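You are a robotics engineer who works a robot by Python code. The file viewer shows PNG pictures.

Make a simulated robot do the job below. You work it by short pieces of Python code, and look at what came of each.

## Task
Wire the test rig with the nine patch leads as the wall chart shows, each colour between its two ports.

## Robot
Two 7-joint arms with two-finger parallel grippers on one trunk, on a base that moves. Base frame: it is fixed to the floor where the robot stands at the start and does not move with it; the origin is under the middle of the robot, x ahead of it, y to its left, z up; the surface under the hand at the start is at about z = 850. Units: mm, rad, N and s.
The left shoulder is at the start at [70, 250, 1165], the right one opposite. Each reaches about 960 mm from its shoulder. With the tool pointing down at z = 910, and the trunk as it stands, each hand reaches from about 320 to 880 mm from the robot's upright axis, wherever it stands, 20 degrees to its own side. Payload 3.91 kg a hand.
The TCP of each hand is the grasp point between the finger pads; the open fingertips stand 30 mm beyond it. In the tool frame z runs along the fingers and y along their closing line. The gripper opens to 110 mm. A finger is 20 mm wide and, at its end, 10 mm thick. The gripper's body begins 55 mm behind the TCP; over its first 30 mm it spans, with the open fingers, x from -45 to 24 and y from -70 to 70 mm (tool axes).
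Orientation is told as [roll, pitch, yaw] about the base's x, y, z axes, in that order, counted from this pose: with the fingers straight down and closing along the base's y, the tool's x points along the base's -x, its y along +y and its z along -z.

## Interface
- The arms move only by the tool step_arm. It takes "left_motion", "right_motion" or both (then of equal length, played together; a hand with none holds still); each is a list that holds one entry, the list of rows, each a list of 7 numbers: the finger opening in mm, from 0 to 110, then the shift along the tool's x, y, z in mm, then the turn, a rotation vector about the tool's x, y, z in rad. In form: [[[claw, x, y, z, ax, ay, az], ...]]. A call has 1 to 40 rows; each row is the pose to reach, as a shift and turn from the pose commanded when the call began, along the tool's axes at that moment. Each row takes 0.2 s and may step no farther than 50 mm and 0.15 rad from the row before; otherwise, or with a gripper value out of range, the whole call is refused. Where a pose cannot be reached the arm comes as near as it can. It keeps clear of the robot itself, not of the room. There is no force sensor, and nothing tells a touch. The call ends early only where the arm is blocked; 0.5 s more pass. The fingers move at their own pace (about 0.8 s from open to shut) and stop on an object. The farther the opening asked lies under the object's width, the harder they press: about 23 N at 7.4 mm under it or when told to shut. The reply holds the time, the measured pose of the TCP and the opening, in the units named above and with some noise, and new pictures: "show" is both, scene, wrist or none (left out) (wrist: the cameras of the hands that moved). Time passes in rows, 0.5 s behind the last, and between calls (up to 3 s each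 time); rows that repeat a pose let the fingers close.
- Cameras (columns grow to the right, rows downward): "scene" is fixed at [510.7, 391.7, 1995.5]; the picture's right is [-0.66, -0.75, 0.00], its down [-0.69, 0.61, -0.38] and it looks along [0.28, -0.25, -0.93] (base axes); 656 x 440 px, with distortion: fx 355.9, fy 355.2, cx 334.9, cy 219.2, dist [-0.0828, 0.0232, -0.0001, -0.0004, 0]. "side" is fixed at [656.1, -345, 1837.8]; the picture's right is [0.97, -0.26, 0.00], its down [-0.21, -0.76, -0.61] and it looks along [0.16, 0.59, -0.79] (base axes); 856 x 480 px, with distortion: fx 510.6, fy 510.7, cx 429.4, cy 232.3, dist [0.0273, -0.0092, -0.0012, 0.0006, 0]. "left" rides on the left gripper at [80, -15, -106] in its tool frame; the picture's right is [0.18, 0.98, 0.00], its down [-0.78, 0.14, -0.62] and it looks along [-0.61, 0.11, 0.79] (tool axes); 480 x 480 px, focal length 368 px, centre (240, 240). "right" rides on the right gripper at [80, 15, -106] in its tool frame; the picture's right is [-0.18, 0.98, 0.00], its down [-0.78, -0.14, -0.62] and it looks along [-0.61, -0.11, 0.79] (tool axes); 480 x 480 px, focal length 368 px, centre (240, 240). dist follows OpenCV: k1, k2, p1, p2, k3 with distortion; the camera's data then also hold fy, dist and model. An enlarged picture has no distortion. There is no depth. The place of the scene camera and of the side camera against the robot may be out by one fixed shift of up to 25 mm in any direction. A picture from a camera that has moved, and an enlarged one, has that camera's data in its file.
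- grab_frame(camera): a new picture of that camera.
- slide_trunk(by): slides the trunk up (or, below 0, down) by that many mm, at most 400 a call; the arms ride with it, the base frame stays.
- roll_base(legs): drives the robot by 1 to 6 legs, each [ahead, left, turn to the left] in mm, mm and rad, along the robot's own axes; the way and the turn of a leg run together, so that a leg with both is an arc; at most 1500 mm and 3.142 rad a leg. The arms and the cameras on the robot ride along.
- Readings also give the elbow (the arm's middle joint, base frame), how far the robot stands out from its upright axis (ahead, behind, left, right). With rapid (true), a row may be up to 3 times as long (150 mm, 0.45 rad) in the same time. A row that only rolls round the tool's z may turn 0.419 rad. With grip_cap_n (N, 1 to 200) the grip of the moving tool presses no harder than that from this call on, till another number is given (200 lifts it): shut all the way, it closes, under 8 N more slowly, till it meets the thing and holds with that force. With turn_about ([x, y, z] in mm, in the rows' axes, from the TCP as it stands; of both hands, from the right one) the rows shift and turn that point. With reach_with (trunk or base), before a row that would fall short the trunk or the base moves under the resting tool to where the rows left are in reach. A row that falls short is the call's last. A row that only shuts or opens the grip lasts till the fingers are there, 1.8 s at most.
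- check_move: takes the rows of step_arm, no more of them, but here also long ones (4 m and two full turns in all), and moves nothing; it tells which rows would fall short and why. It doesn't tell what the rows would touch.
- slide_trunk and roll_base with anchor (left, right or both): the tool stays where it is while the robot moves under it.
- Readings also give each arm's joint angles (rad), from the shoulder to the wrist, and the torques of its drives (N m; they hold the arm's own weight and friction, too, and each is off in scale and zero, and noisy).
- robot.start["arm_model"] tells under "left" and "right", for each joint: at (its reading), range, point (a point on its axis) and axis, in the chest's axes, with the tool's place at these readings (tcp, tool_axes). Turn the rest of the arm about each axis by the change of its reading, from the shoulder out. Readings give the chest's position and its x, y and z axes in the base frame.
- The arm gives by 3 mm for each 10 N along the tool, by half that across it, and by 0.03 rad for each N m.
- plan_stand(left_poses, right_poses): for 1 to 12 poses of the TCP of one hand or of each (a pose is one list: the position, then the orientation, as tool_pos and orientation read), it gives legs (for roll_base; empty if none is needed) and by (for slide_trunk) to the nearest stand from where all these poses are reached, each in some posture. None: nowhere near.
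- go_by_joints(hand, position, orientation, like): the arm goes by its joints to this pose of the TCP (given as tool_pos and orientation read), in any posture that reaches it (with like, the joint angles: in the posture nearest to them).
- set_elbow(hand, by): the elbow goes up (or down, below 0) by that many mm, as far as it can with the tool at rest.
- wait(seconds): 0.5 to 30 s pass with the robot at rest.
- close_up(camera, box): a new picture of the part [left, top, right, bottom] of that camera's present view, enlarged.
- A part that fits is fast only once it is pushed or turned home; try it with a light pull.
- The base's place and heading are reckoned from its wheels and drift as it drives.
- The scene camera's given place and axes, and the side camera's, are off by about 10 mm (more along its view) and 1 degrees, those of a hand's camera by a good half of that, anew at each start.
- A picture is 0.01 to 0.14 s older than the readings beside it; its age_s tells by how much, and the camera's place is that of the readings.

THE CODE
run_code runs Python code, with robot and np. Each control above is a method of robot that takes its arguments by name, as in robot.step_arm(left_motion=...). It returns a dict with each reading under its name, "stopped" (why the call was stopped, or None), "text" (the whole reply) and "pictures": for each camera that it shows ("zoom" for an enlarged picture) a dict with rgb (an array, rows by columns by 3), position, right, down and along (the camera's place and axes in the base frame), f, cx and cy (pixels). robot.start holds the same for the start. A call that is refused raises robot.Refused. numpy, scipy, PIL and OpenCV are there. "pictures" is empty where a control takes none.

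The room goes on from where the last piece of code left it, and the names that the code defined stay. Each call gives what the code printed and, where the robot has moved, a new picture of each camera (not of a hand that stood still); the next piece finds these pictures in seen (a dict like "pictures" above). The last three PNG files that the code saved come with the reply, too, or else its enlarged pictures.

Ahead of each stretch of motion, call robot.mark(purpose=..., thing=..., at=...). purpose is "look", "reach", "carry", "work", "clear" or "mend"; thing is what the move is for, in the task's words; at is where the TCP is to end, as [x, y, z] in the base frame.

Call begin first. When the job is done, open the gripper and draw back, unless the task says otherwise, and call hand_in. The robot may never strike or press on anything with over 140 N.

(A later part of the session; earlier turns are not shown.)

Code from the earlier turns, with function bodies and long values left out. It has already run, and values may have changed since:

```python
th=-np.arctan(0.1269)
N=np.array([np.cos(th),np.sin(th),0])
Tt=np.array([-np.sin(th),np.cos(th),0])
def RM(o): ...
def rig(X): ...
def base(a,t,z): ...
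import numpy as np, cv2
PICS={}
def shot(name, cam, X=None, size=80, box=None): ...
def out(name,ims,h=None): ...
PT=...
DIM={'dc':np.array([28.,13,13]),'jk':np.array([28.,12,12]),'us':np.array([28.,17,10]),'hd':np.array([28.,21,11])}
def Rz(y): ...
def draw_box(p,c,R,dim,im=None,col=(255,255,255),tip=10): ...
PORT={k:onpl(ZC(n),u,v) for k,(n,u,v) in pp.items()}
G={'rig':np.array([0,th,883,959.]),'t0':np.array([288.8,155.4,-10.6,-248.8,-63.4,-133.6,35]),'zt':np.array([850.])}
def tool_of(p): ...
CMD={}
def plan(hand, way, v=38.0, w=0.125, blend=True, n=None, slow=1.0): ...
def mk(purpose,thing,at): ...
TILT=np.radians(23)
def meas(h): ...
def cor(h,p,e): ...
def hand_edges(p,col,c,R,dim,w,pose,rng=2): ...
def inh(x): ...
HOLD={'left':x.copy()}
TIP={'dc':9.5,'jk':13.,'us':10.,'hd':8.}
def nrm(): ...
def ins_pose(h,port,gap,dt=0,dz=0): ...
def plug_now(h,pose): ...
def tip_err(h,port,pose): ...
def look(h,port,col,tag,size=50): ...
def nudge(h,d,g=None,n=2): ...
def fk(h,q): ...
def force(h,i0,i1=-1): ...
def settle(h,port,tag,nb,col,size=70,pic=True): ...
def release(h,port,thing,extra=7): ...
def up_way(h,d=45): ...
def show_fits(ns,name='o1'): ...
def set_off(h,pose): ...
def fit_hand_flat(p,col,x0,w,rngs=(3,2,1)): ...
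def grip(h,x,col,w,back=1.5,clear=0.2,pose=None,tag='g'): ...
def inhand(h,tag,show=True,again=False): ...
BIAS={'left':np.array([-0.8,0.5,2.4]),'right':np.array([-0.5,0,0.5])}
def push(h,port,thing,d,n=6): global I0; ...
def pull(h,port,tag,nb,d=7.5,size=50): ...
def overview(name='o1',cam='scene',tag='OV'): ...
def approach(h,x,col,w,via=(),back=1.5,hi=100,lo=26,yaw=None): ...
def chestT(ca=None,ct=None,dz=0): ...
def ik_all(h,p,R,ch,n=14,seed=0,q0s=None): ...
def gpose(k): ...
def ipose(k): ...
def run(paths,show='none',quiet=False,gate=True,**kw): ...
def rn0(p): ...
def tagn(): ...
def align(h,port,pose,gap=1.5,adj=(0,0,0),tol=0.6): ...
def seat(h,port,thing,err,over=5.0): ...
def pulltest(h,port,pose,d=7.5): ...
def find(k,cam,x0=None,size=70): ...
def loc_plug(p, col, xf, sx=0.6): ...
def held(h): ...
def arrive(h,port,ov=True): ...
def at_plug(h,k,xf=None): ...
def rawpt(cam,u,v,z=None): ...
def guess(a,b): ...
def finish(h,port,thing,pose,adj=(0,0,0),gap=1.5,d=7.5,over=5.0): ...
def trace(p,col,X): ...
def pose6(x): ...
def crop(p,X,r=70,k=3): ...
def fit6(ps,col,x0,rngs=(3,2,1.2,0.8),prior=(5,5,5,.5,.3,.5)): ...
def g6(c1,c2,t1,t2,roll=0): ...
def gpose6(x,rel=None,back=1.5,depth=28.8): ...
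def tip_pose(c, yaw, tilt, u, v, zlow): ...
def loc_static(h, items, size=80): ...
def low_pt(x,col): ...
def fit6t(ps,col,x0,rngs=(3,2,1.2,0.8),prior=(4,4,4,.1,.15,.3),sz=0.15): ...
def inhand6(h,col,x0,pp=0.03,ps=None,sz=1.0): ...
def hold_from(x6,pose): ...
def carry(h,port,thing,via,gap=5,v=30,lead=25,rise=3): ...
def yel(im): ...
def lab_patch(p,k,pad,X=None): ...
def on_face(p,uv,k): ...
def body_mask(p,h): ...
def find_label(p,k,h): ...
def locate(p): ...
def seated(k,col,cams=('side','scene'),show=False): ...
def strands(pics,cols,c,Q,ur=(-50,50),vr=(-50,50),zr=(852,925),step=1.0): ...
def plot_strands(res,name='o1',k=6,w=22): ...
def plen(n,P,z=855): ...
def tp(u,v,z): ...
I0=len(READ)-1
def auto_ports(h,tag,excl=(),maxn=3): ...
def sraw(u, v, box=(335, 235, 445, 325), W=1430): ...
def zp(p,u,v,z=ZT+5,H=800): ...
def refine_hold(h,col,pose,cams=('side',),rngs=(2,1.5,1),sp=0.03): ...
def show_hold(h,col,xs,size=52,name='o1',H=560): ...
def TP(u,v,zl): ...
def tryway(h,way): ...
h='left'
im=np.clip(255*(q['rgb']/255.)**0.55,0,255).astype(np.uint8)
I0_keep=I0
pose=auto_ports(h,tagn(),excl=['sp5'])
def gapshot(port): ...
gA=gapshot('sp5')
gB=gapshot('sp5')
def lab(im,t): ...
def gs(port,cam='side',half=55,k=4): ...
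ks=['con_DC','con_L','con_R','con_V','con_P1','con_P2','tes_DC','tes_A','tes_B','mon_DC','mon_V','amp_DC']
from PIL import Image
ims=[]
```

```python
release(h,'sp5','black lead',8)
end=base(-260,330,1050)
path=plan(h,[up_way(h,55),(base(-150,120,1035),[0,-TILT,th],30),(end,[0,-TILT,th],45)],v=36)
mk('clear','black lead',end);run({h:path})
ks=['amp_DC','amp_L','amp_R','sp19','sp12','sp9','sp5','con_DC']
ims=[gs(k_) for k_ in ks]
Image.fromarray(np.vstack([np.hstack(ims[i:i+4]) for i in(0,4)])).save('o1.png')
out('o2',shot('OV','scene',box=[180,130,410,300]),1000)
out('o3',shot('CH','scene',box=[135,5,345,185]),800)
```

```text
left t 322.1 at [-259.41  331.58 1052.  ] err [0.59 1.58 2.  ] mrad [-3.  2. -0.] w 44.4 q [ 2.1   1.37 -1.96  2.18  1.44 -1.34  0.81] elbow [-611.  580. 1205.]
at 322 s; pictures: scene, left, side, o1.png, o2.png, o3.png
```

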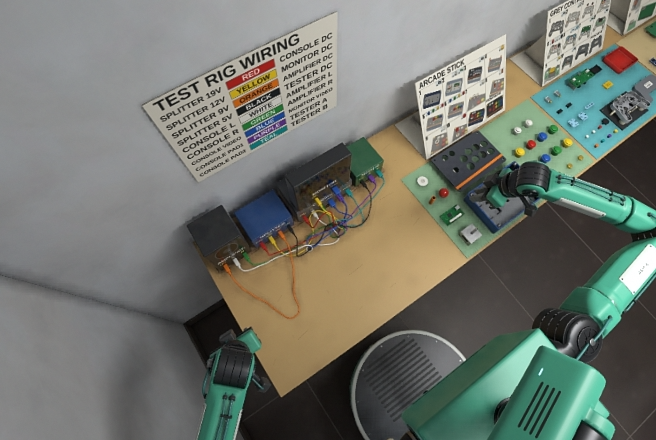

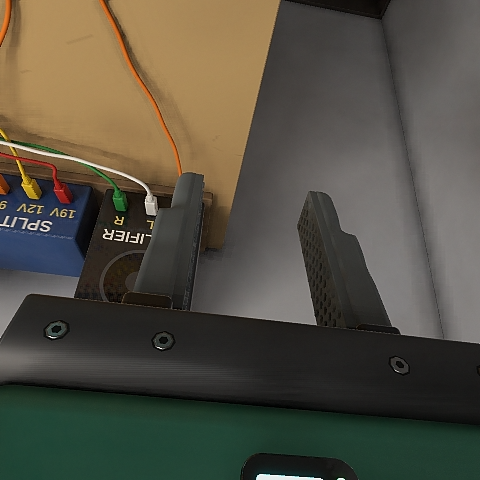

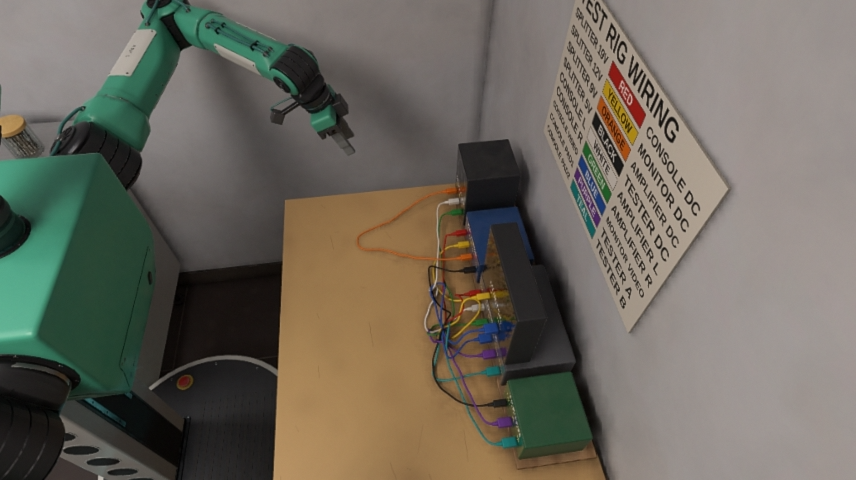

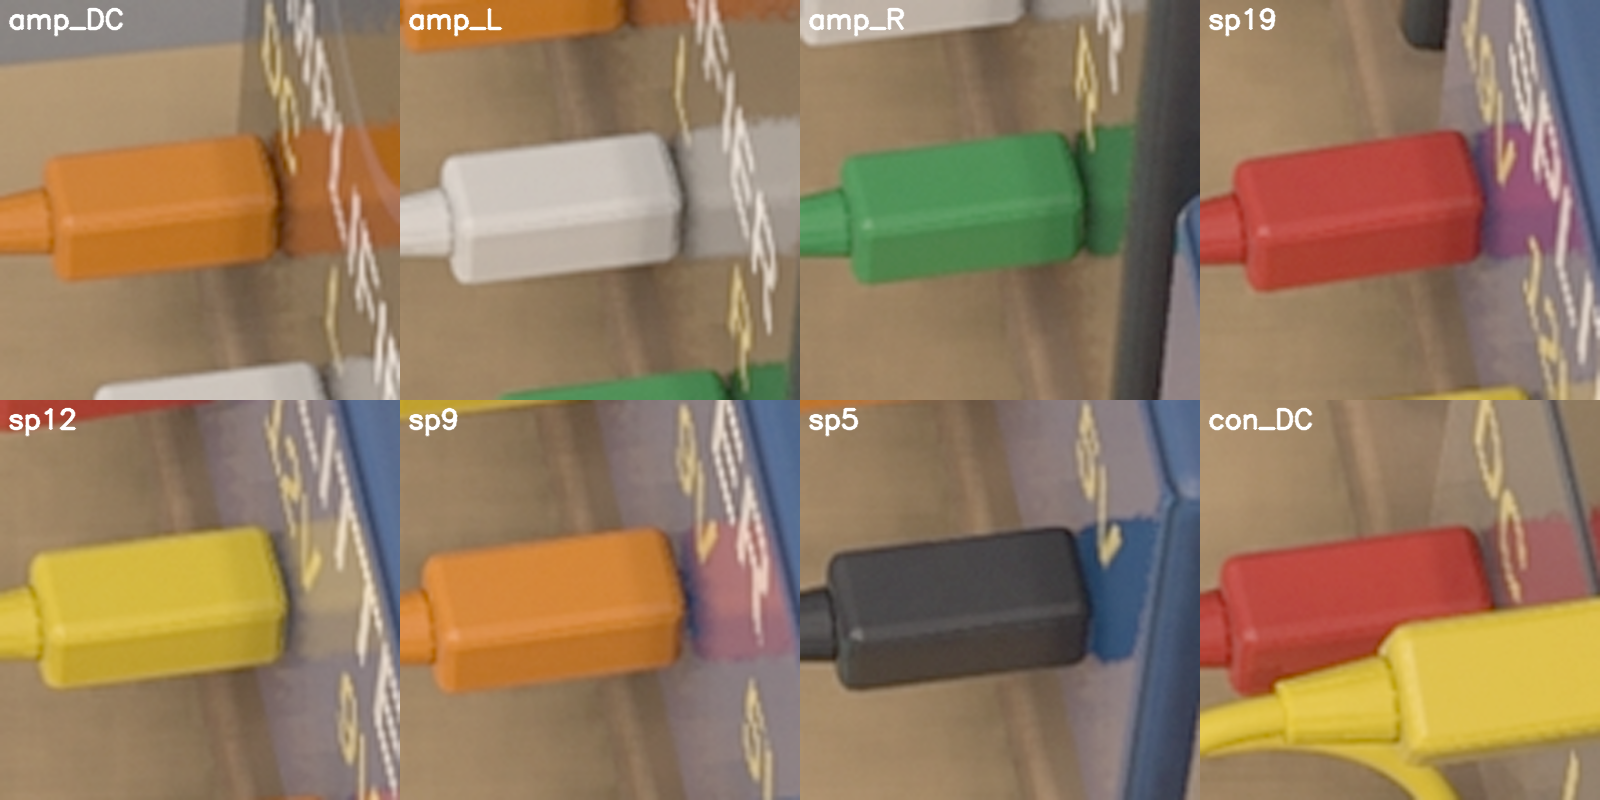

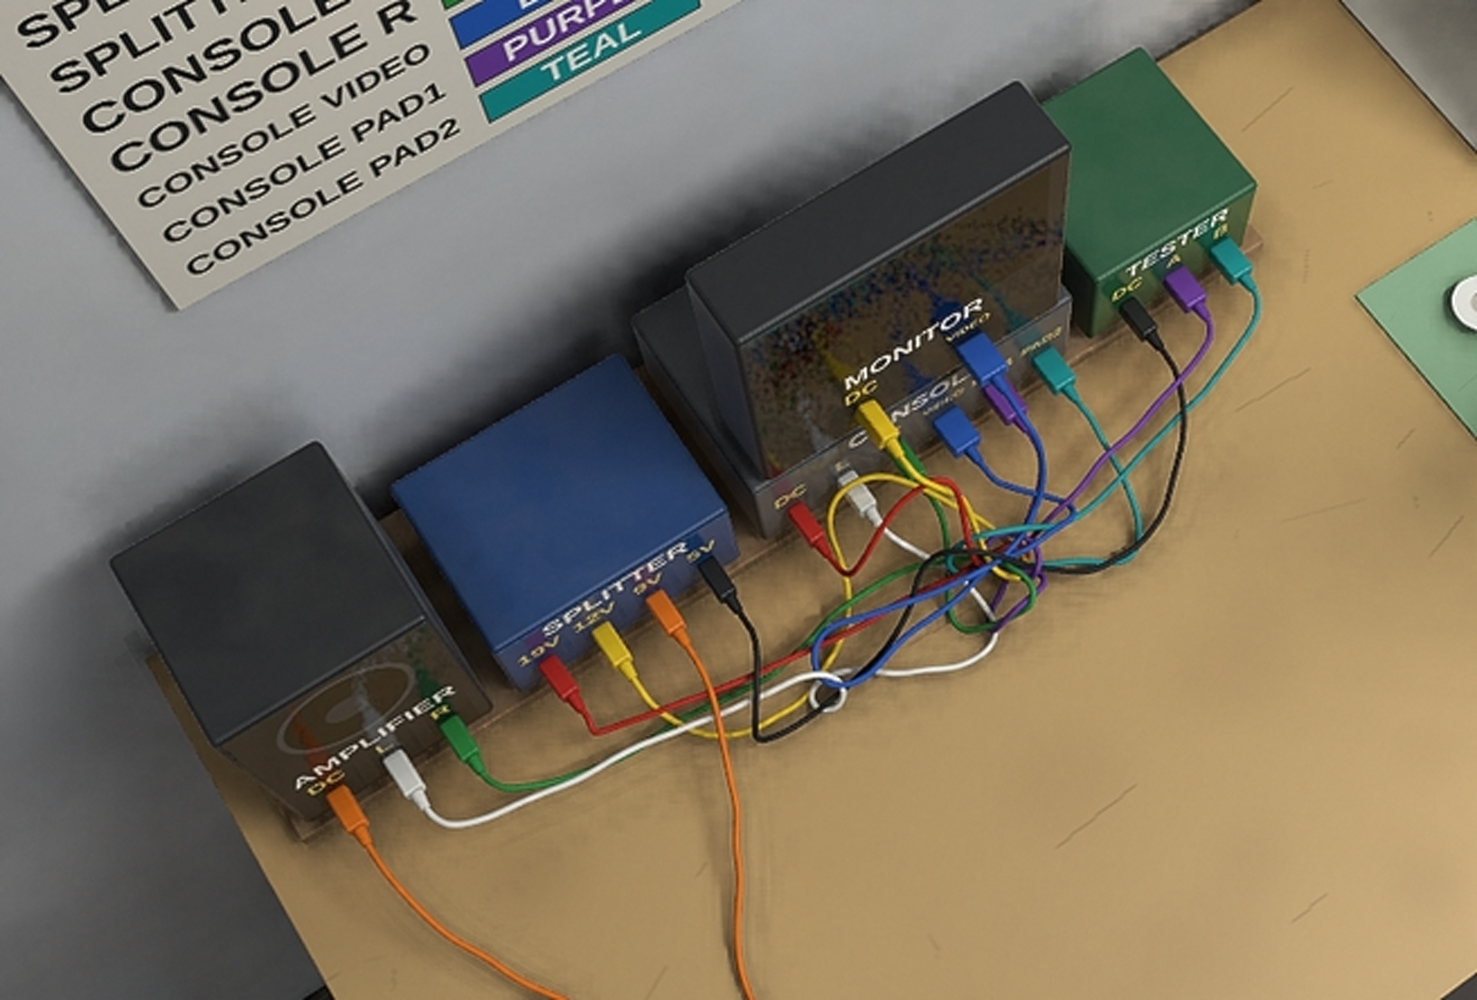

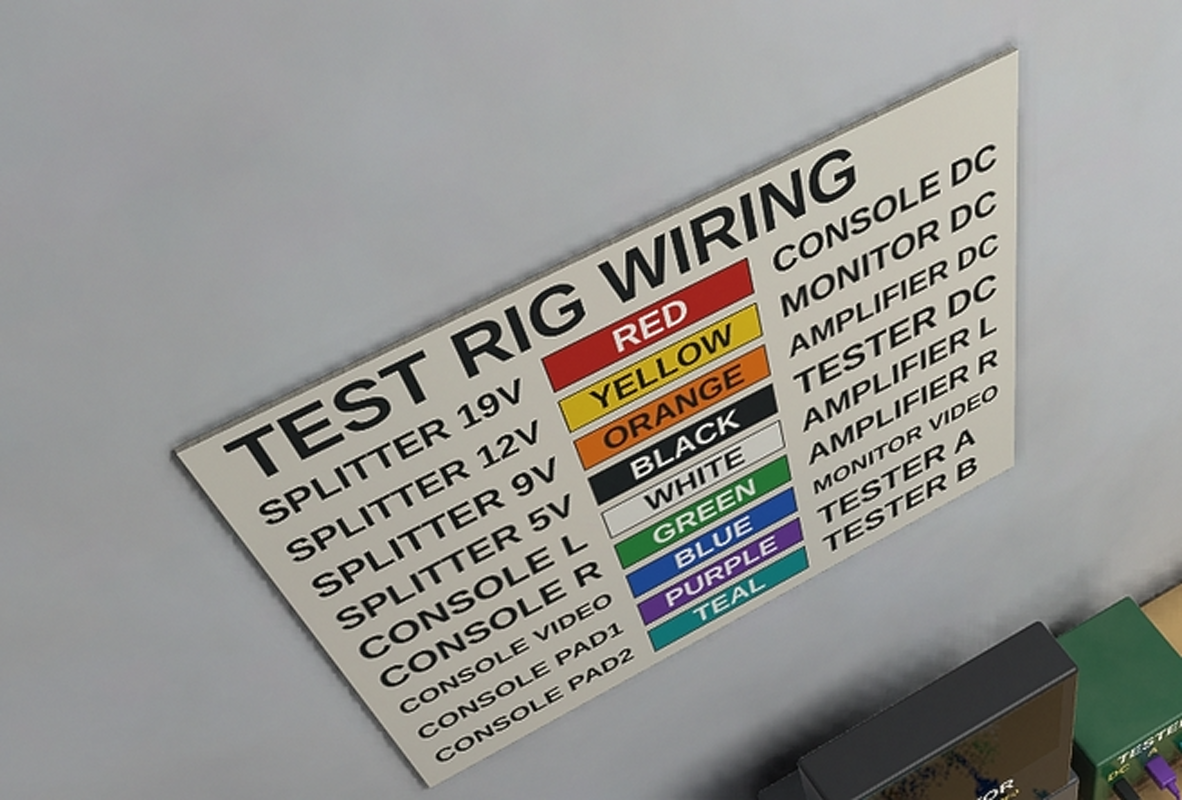

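```python
COLP={'amp_DC':'or','amp_L':'wh','amp_R':'gr','sp19':'re','sp12':'ye','sp9':'or','sp5':'bk','con_DC':'re','con_L':'wh','con_R':'gr','con_V':'bl','con_P1':'pu','con_P2':'te','tes_DC':'bk','tes_A':'pu','tes_B':'te','mon_DC':'ye','mon_V':'bl'}
for k_,c_ in COLP.items():
    try: seated(k_,c_)
    except Exception as e_: print(k_,e_)
ims=[]
for k_ in('sp19','sp12','sp9','sp5'):
    sd=shot(tagn(),'side',PORT[k_],130);q=crop(sd,PORT[k_]-N*12,62,8);im=np.clip(255*(q['rgb']/255.)**0.6,0,255).astype(np.uint8)
    draw_box(q,PORT[k_]-nrm()*12.5,Rz(G['rig'][1]),DIM['dc'],im);ims.append(lab(im,k_))
Image.fromarray(np.vstack([np.hstack(ims[:2]),np.hstack(ims[2:])])).resize((1500,1500)).save('o1.png')
```

```text
or [-17.5  282.53 888.54] roll pitch yaw [-0.3 -0.6 -0.1] [40, 43] 0.27 above bench 37.2
    amp_DC centre from front 12.76 side -0.08 z -0.14
wh [-17.89 246.98 889.19] roll pitch yaw [-2.6  0.4  1.3] [47, 47] 0.26 above bench 37.8
    amp_L centre from front 13.28 side -0.67 z 0.52
gr [-17.08 212.22 888.67] roll pitch yaw [-1.5 -0.1  1.3] [41, 42] 0.43 above bench 37.3
    amp_R centre from front 12.61 side -0.48 z 0.0
re [-17.02 149.43 888.73] roll pitch yaw [3.1 1.3 4. ] [47, 46] 0.59 above bench 37.4
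    sp19 centre from front 12.8 side -0.81 z 0.06
ye [-17.   115.   888.55] roll pitch yaw [1.  1.4 1.8] [47, 47] 0.71 above bench 37.2
    sp12 centre from front 12.91 side -0.28 z -0.12
or [-17.34  79.97 888.59] roll pitch yaw [-1.5 -0.   0.8] [48, 49] 0.32 above bench 37.2
    sp9 centre from front 13.39 side -0.36 z -0.09
bk [-16.8   45.48 888.6 ] roll pitch yaw [ 6.2 -0.5  2.4] [35, 34] 0.52 above bench 37.2
    sp5 centre from front 12.99 side 0.11 z -0.08
re [-16.03 -15.19 889.16] roll pitch yaw [-4.   0.4  1.3] [28, 49] 0.25 above bench 37.8
    con_DC centre from front 12.45 side -0.59 z 0.49
wh [-16.64 -49.86 888.76] roll pitch yaw [0.8 0.8 1. ] [35, 31] 0.15 above bench 37.4
    con_L centre from front 13.2 side -0.3 z 0.08
gr [-15.9  -84.87 888.91] roll pitch yaw [-6.5  0.6  0.1] [38, 41] 0.35 above bench 37.5
    con_R centre from front 12.6 side -0.35 z 0.24
bl [ -15.93 -120.11  889.03] roll pitch yaw [-3.2 -0.   1.3] [46, 58] 0.21 above bench 37.7
    con_V centre from front 12.76 side -0.64 z 0.36
pu [ -15.74 -154.98  888.98] roll pitch yaw [-1.   0.1  0.1] [43, 47] 0.25 above bench 37.6
    con_P1 centre from front 12.71 side -0.55 z 0.31
te [ -15.13 -189.68  888.44] roll pitch yaw [ 6.8 -1.5 -0.2] [56, 41] 0.32 above bench 37.1
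    con_P2 centre from front 12.24 side -0.29 z -0.23
bk [ -16.11 -252.64  890.6 ] roll pitch yaw [0.4 1.2 1.3] [31, 42] 0.5 above bench 39.2
    tes_DC centre from front 13.46 side -0.66 z 1.93
pu [ -15.14 -286.91  889.17] roll pitch yaw [ 0.   1.7 -0.4] [56, 54] 0.19 above bench 37.8
    tes_A centre from front 12.62 side 0.03 z 0.5
te [ -14.9  -321.26  889.39] roll pitch yaw [11.4 -2.8 -0.8] [40, 35] 0.33 above bench 38.0
    tes_B centre from front 12.52 side 0.63 z 0.72
ye [-15.34 -67.54 963.85] roll pitch yaw [23.4 -3.2 -0.4] [35, 43] 0.33 above bench 112.5
    mon_DC centre from front 11.97 side -0.48 z 0.23
bl [ -15.78 -137.48  963.66] roll pitch yaw [ 1.5 -1.9  0.3] [30, 44] 0.41 above bench 112.3
    mon_V centre from front 12.68 side -0.61 z 0.04
at 322 s; pictures: o1.png
```

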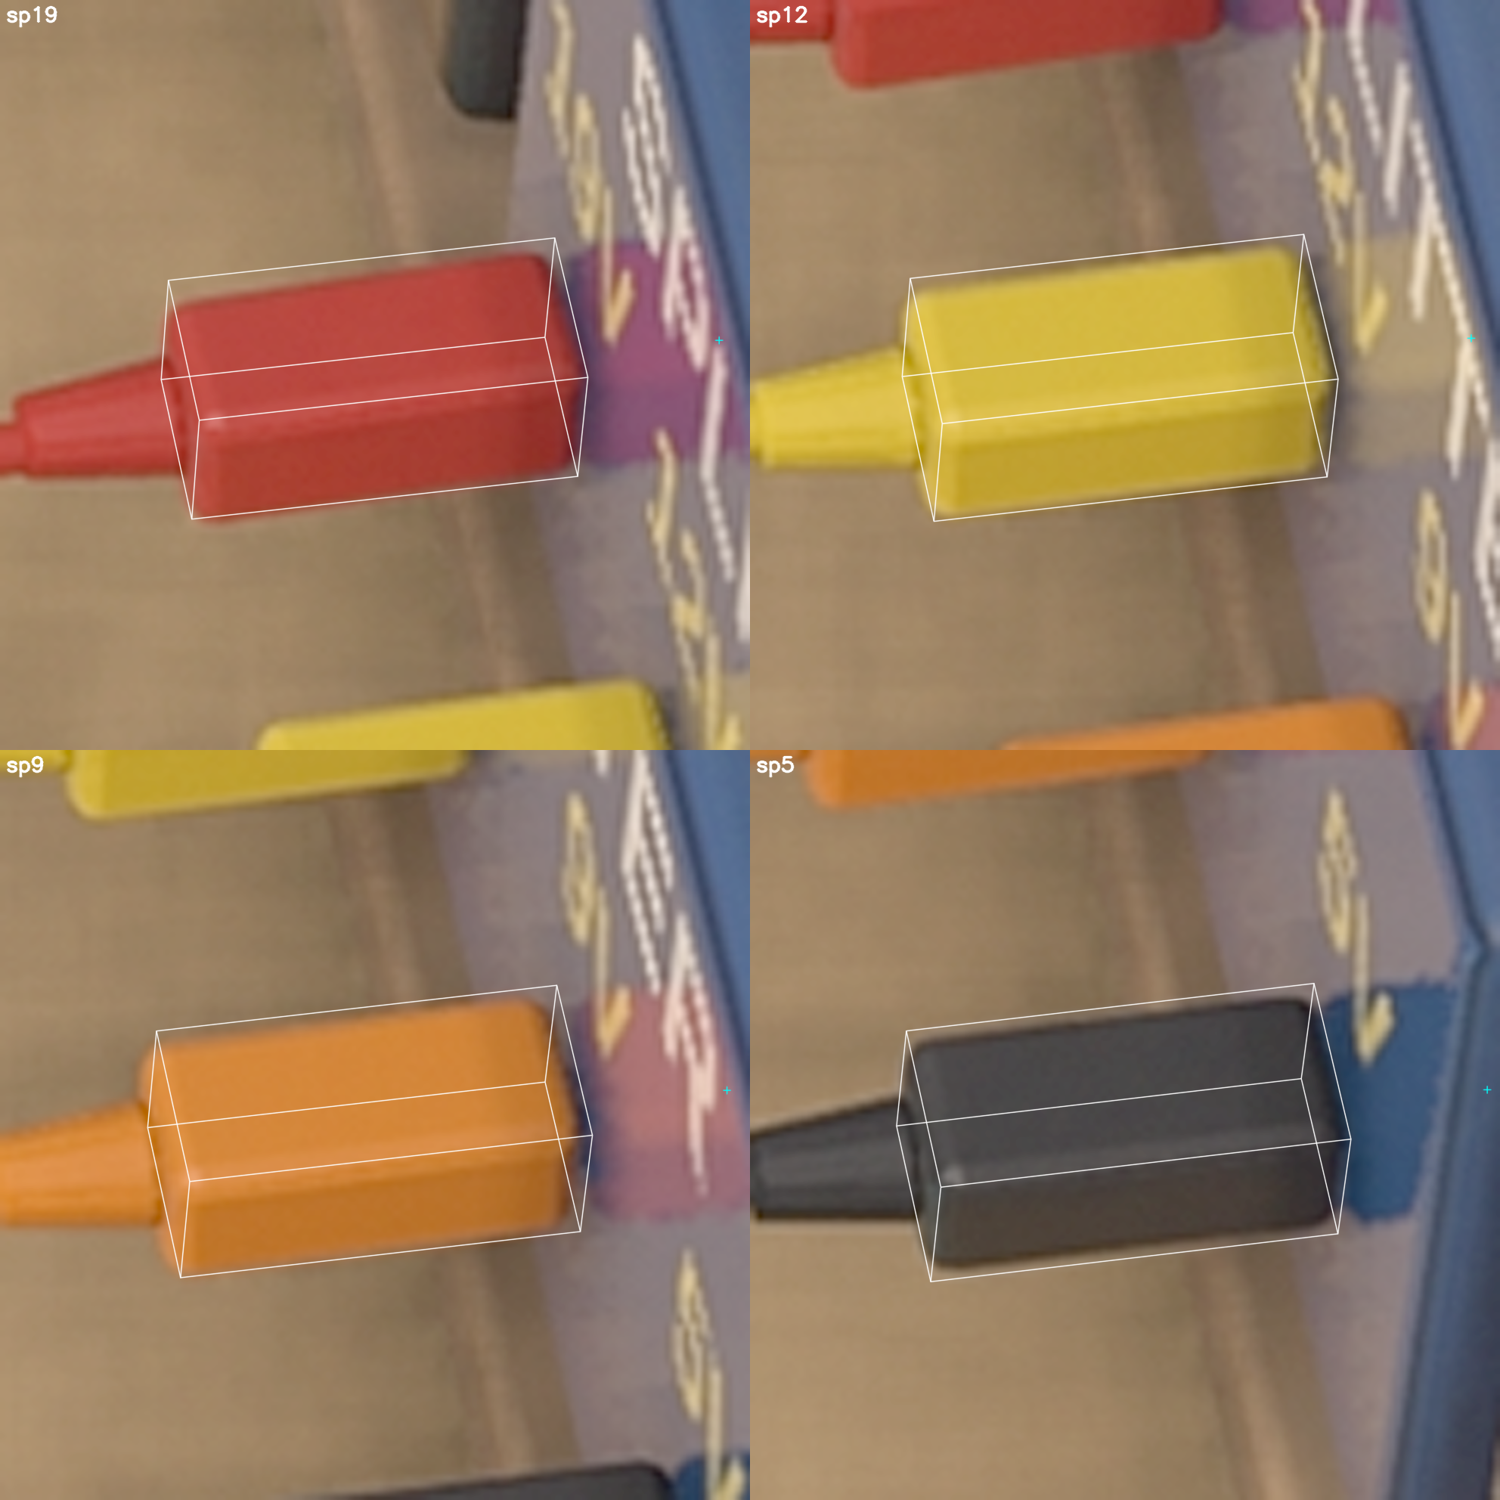

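```python
ims=[]
for k_ in('amp_DC','amp_L','amp_R','con_DC','con_L','con_R','tes_DC','tes_A','con_P1'):
    sd=shot(tagn(),'side',PORT[k_],130);q=crop(sd,PORT[k_]-N*12,66,6);im=np.clip(255*(q['rgb']/255.)**0.6,0,255).astype(np.uint8)
    draw_box(q,PORT[k_]-nrm()*12.5,Rz(G['rig'][1]),DIM[PT[k_]],im);ims.append(lab(cv2.resize(im,(600,600))[110:490],k_))
Image.fromarray(np.vstack([np.hstack(ims[i:i+3]) for i in(0,3,6)])).save('o1.png')
```

```text
at 322 s; pictures: o1.png
```

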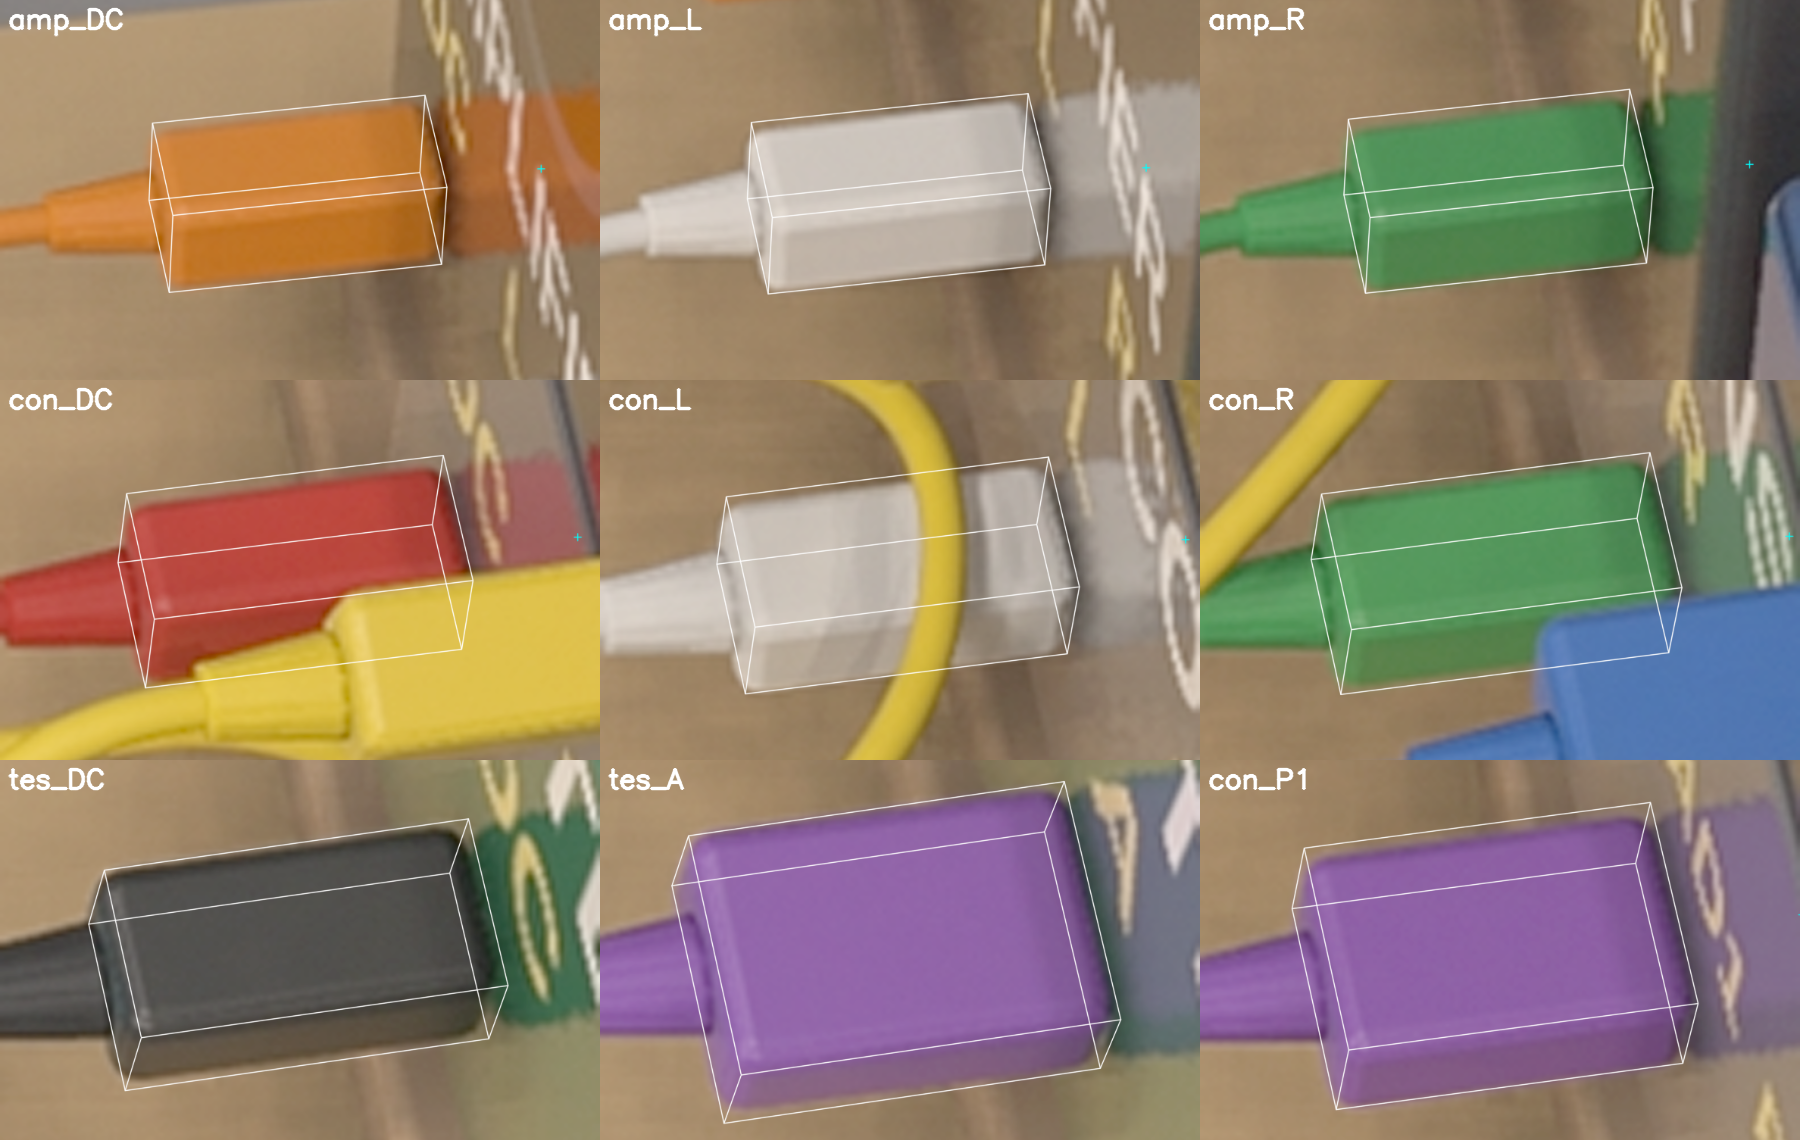

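```python
HOLD[h]=np.array([-1.7,28.8,0,0])
ip,ie=ins_pose(h,'sp9',-TIP['dc']+0.7);Rg=RM(ie);b_=BIAS[h]
tgt=ip-N*1.0
path=plan(h,[(base(-135,130,1025),[0,-TILT,th],24),(tgt-Rg[:,2]*60,ie,20),(tgt-Rg[:,2]*24,ie,20)],v=36)
mk('mend','orange lead',ip);run({h:path})
pose=auto_ports(h,tagn(),excl=['sp9']);set_off(h,pose);print('true-cmd',rig(pose[0])-rig(CMD[h][0]))
ph=shot(tagn(),h,PORT['sp9']-N*10,75);im=np.clip(255*(ph['rgb']/255.)**0.7,0,255).astype(np.uint8)
draw_box(ph,PORT['sp9']-nrm()*13.1,Rz(G['rig'][1]),DIM['dc'],im);out('o1',[im],600)
```

```text
left t 325.9 at [-39.05  82.14 939.2 ] err [1.3  1.95 2.59] mrad [ 0.  2. -4.] w 21.4 q [ 1.76  0.48 -1.98  1.49  1.4  -1.06  1.1 ] elbow [-342.  360. 1226.]
ports []
labels [('sp19', 0.82, [1.0, -0.6]), ('sp9', 0.97, [1.0, -0.2]), ('sp5', 0.98, [1.0, -0.2]), ('con_DC', 0.91, [1.2, -0.3])]
true-cmd [1.14 1.06 2.48]
at 326 s; pictures: scene, left, side, o1.png
```

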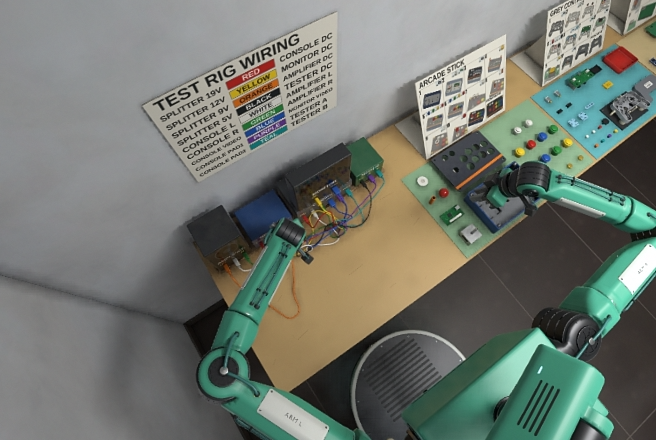

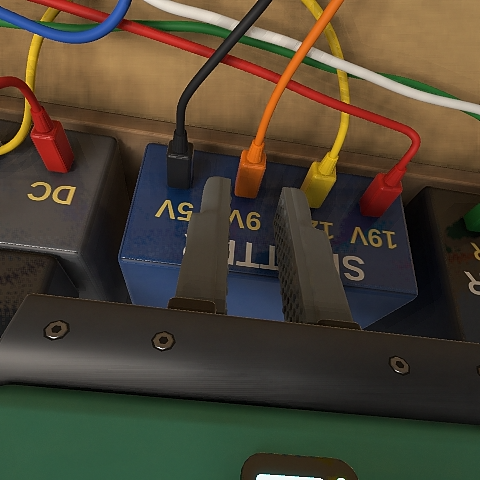

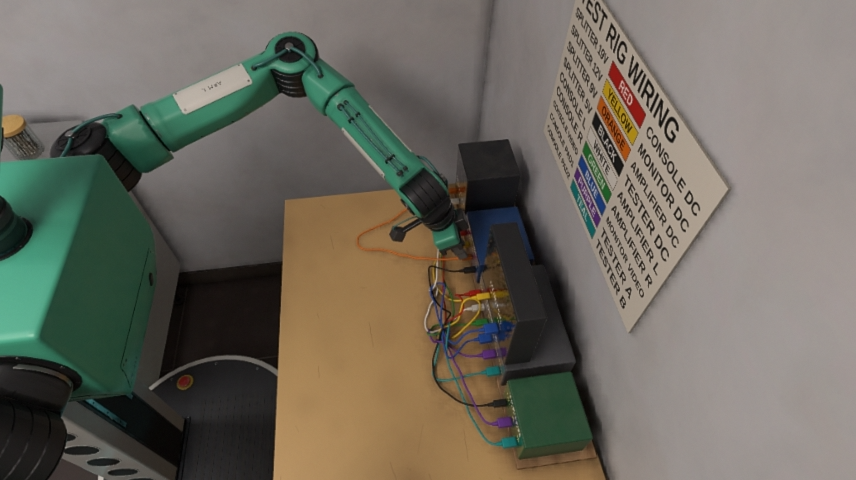

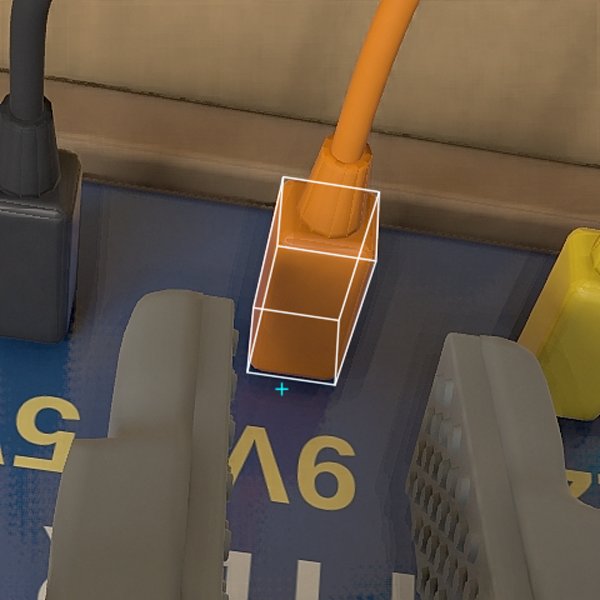

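```python
pg=ip-N*(1.2+0.3)-Tt*0.8-[0,0,2.0]
run({h:plan(h,[(pg,ie,21)],v=14)+[(pg,RM(ie),0)]})
pose=auto_ports(h,tagn(),excl=['sp9']);print('true-cmd',rig(pose[0])-rig(CMD[h][0]))
HOLD[h]=hold_from(np.r_[PORT['sp9']-nrm()*13.15,0,0,G['rig'][1]],pose);print(HOLD[h],tip_err(h,'sp9',pose)[0])
g0=gapshot('sp9')
push(h,'sp9','orange lead',[7.0,0,0],n=4)
pose=auto_ports(h,tagn(),excl=['sp9']);print(tip_err(h,'sp9',pose),'true-cmd',rig(pose[0])-rig(CMD[h][0]))
g1=gapshot('sp9');out('o2',[g0,g1],600)
```

```text
left t 327.7 at [-32.09  79.69 912.5 ] err [-0.62  0.27 -0.02] mrad [4. 3. 1.] w 11.0 q [ 1.71  0.46 -1.98  1.45  1.37 -1.03  1.1 ] elbow [-338.  350. 1205.]
ports []
labels [('sp19', 0.86, [0.0, -1.2]), ('sp12', 0.85, [0.0, -1.3]), ('sp5', 0.96, [-0.2, -0.8]), ('con_DC', 0.92, [0.0, -0.9])]
true-cmd [-0.36  0.58  1.09]
[-3.91 28.7  -0.    0.  ] [ 8.85 -0.14 -0.  ]
left t 328.7 at [-31.03  79.32 912.4 ] err [-6.56 -0.13 -0.12] mrad [ 5. 14. -1.] w 11.0 q [ 1.71  0.45 -1.98  1.43  1.39 -1.04  1.08] elbow [-332.  349. 1202.]
force [14.22  1.29 -0.03]
ports []
labels [('sp19', 0.86, [-0.6, -1.0]), ('sp12', 0.85, [-0.6, -1.2]), ('sp5', 0.96, [-0.4, -0.4]), ('con_DC', 0.91, [-0.2, -0.8])]
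(array([ 9.46, -0.13, -0.09]), array([ 0.25,  0.62, -0.1 ])) true-cmd [-6.48  0.59  1.4 ]
at 329 s; pictures: scene, left, side, o2.png
```

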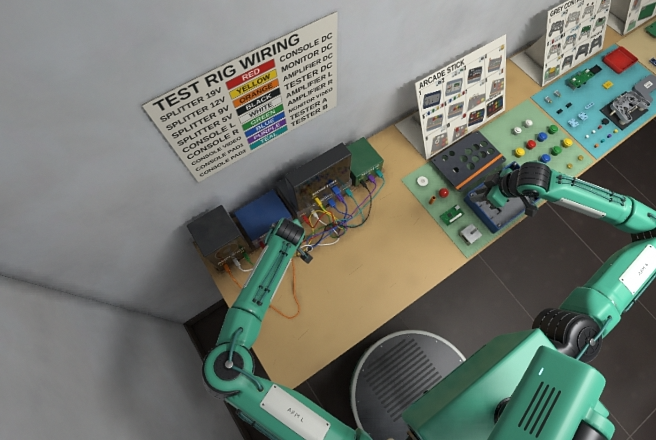

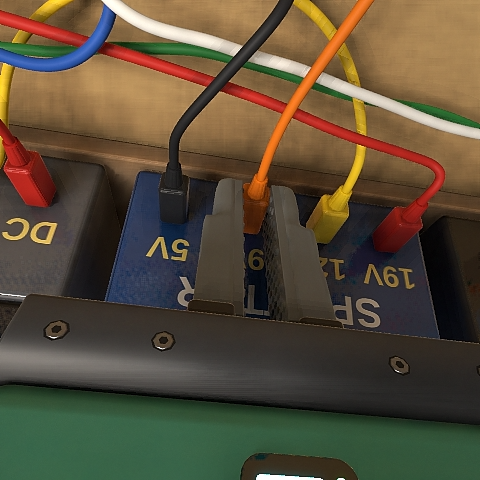

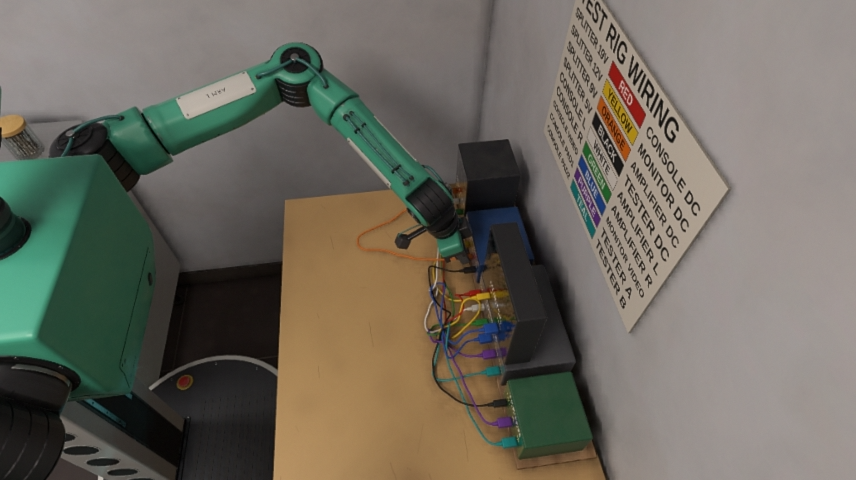

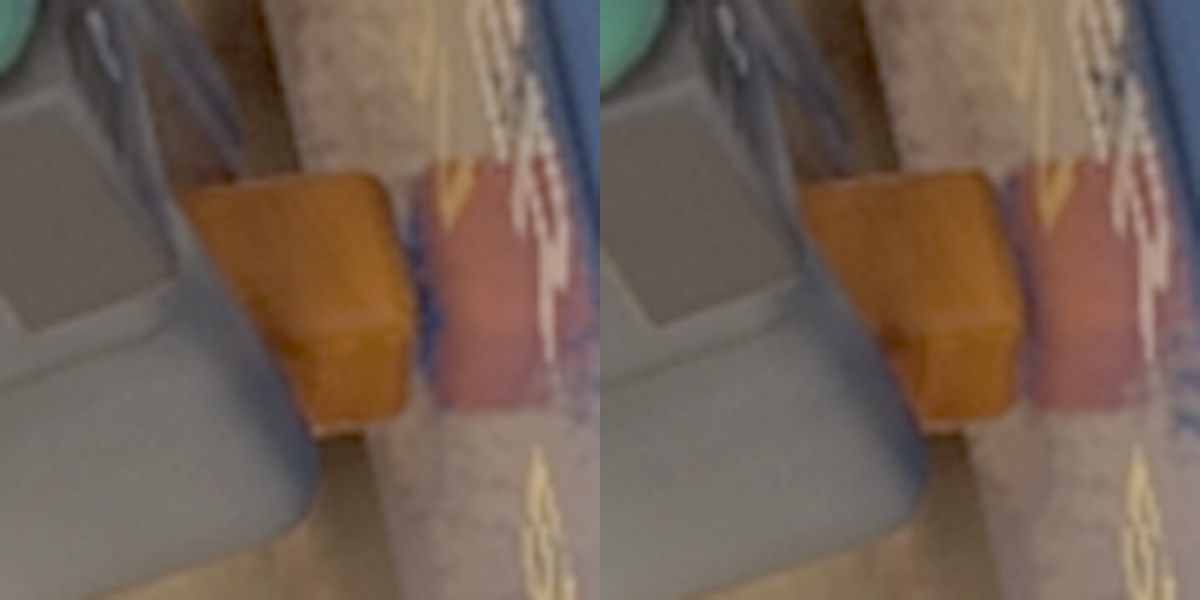

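```python
e0=tip_err(h,'sp9',pose)[0][0]
ok=pulltest(h,'sp9',pose,8.3);e1=tip_err(h,'sp9',tool_of(PICS['m_left']))[0][0];g2=gapshot('sp9')
if ok and e0-e1<0.3:
    release(h,'sp9','orange lead',8)
    end=base(-260,330,1050)
    path=plan(h,[up_way(h,55),(base(-150,140,1035),[0,-TILT,th],35),(end,[0,-TILT,th],60)],v=36)
    mk('clear','orange lead',end);run({h:path})
    ks=list(COLP);ims=[]
    for k_ in ks:
        sd=shot(tagn(),'side',PORT[k_],130);q=crop(sd,PORT[k_]-N*12,66,6);im=np.clip(255*(q['rgb']/255.)**0.6,0,255).astype(np.uint8)
        draw_box(q,PORT[k_]-nrm()*12.5,Rz(G['rig'][1]),DIM[PT[k_]],im);ims.append(lab(cv2.resize(im,(500,500),interpolation=cv2.INTER_AREA)[100:400],k_))
    Image.fromarray(np.vstack([np.hstack(ims[i:i+3]) for i in range(0,18,3)])).save('o1.png')
    out('o2',shot('OV','scene',box=[180,130,410,330]),1000)
else: out('o2',[g1,g2],600)
```

```text
ports []
labels [('sp19', 0.86, [-0.2, -1.6]), ('sp12', 0.85, [-0.2, -1.6]), ('sp5', 0.96, [-0.4, -1.0]), ('con_DC', 0.92, [-0.6, -1.2])]
pull force [-2.04  0.78 -3.57] depth 9.5 -> 9.3 true-cmd [1.22 0.67 0.85]
left t 333.8 at [-261.04  331.78 1049.5 ] err [-1.04  1.78 -0.5 ] mrad [-1.  4. -4.] w 59.9 q [ 2.11  1.37 -1.97  2.18  1.44 -1.34  0.81] elbow [-611.  581. 1208.]
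at 334 s; pictures: scene, left, side, o1.png, o2.png
```

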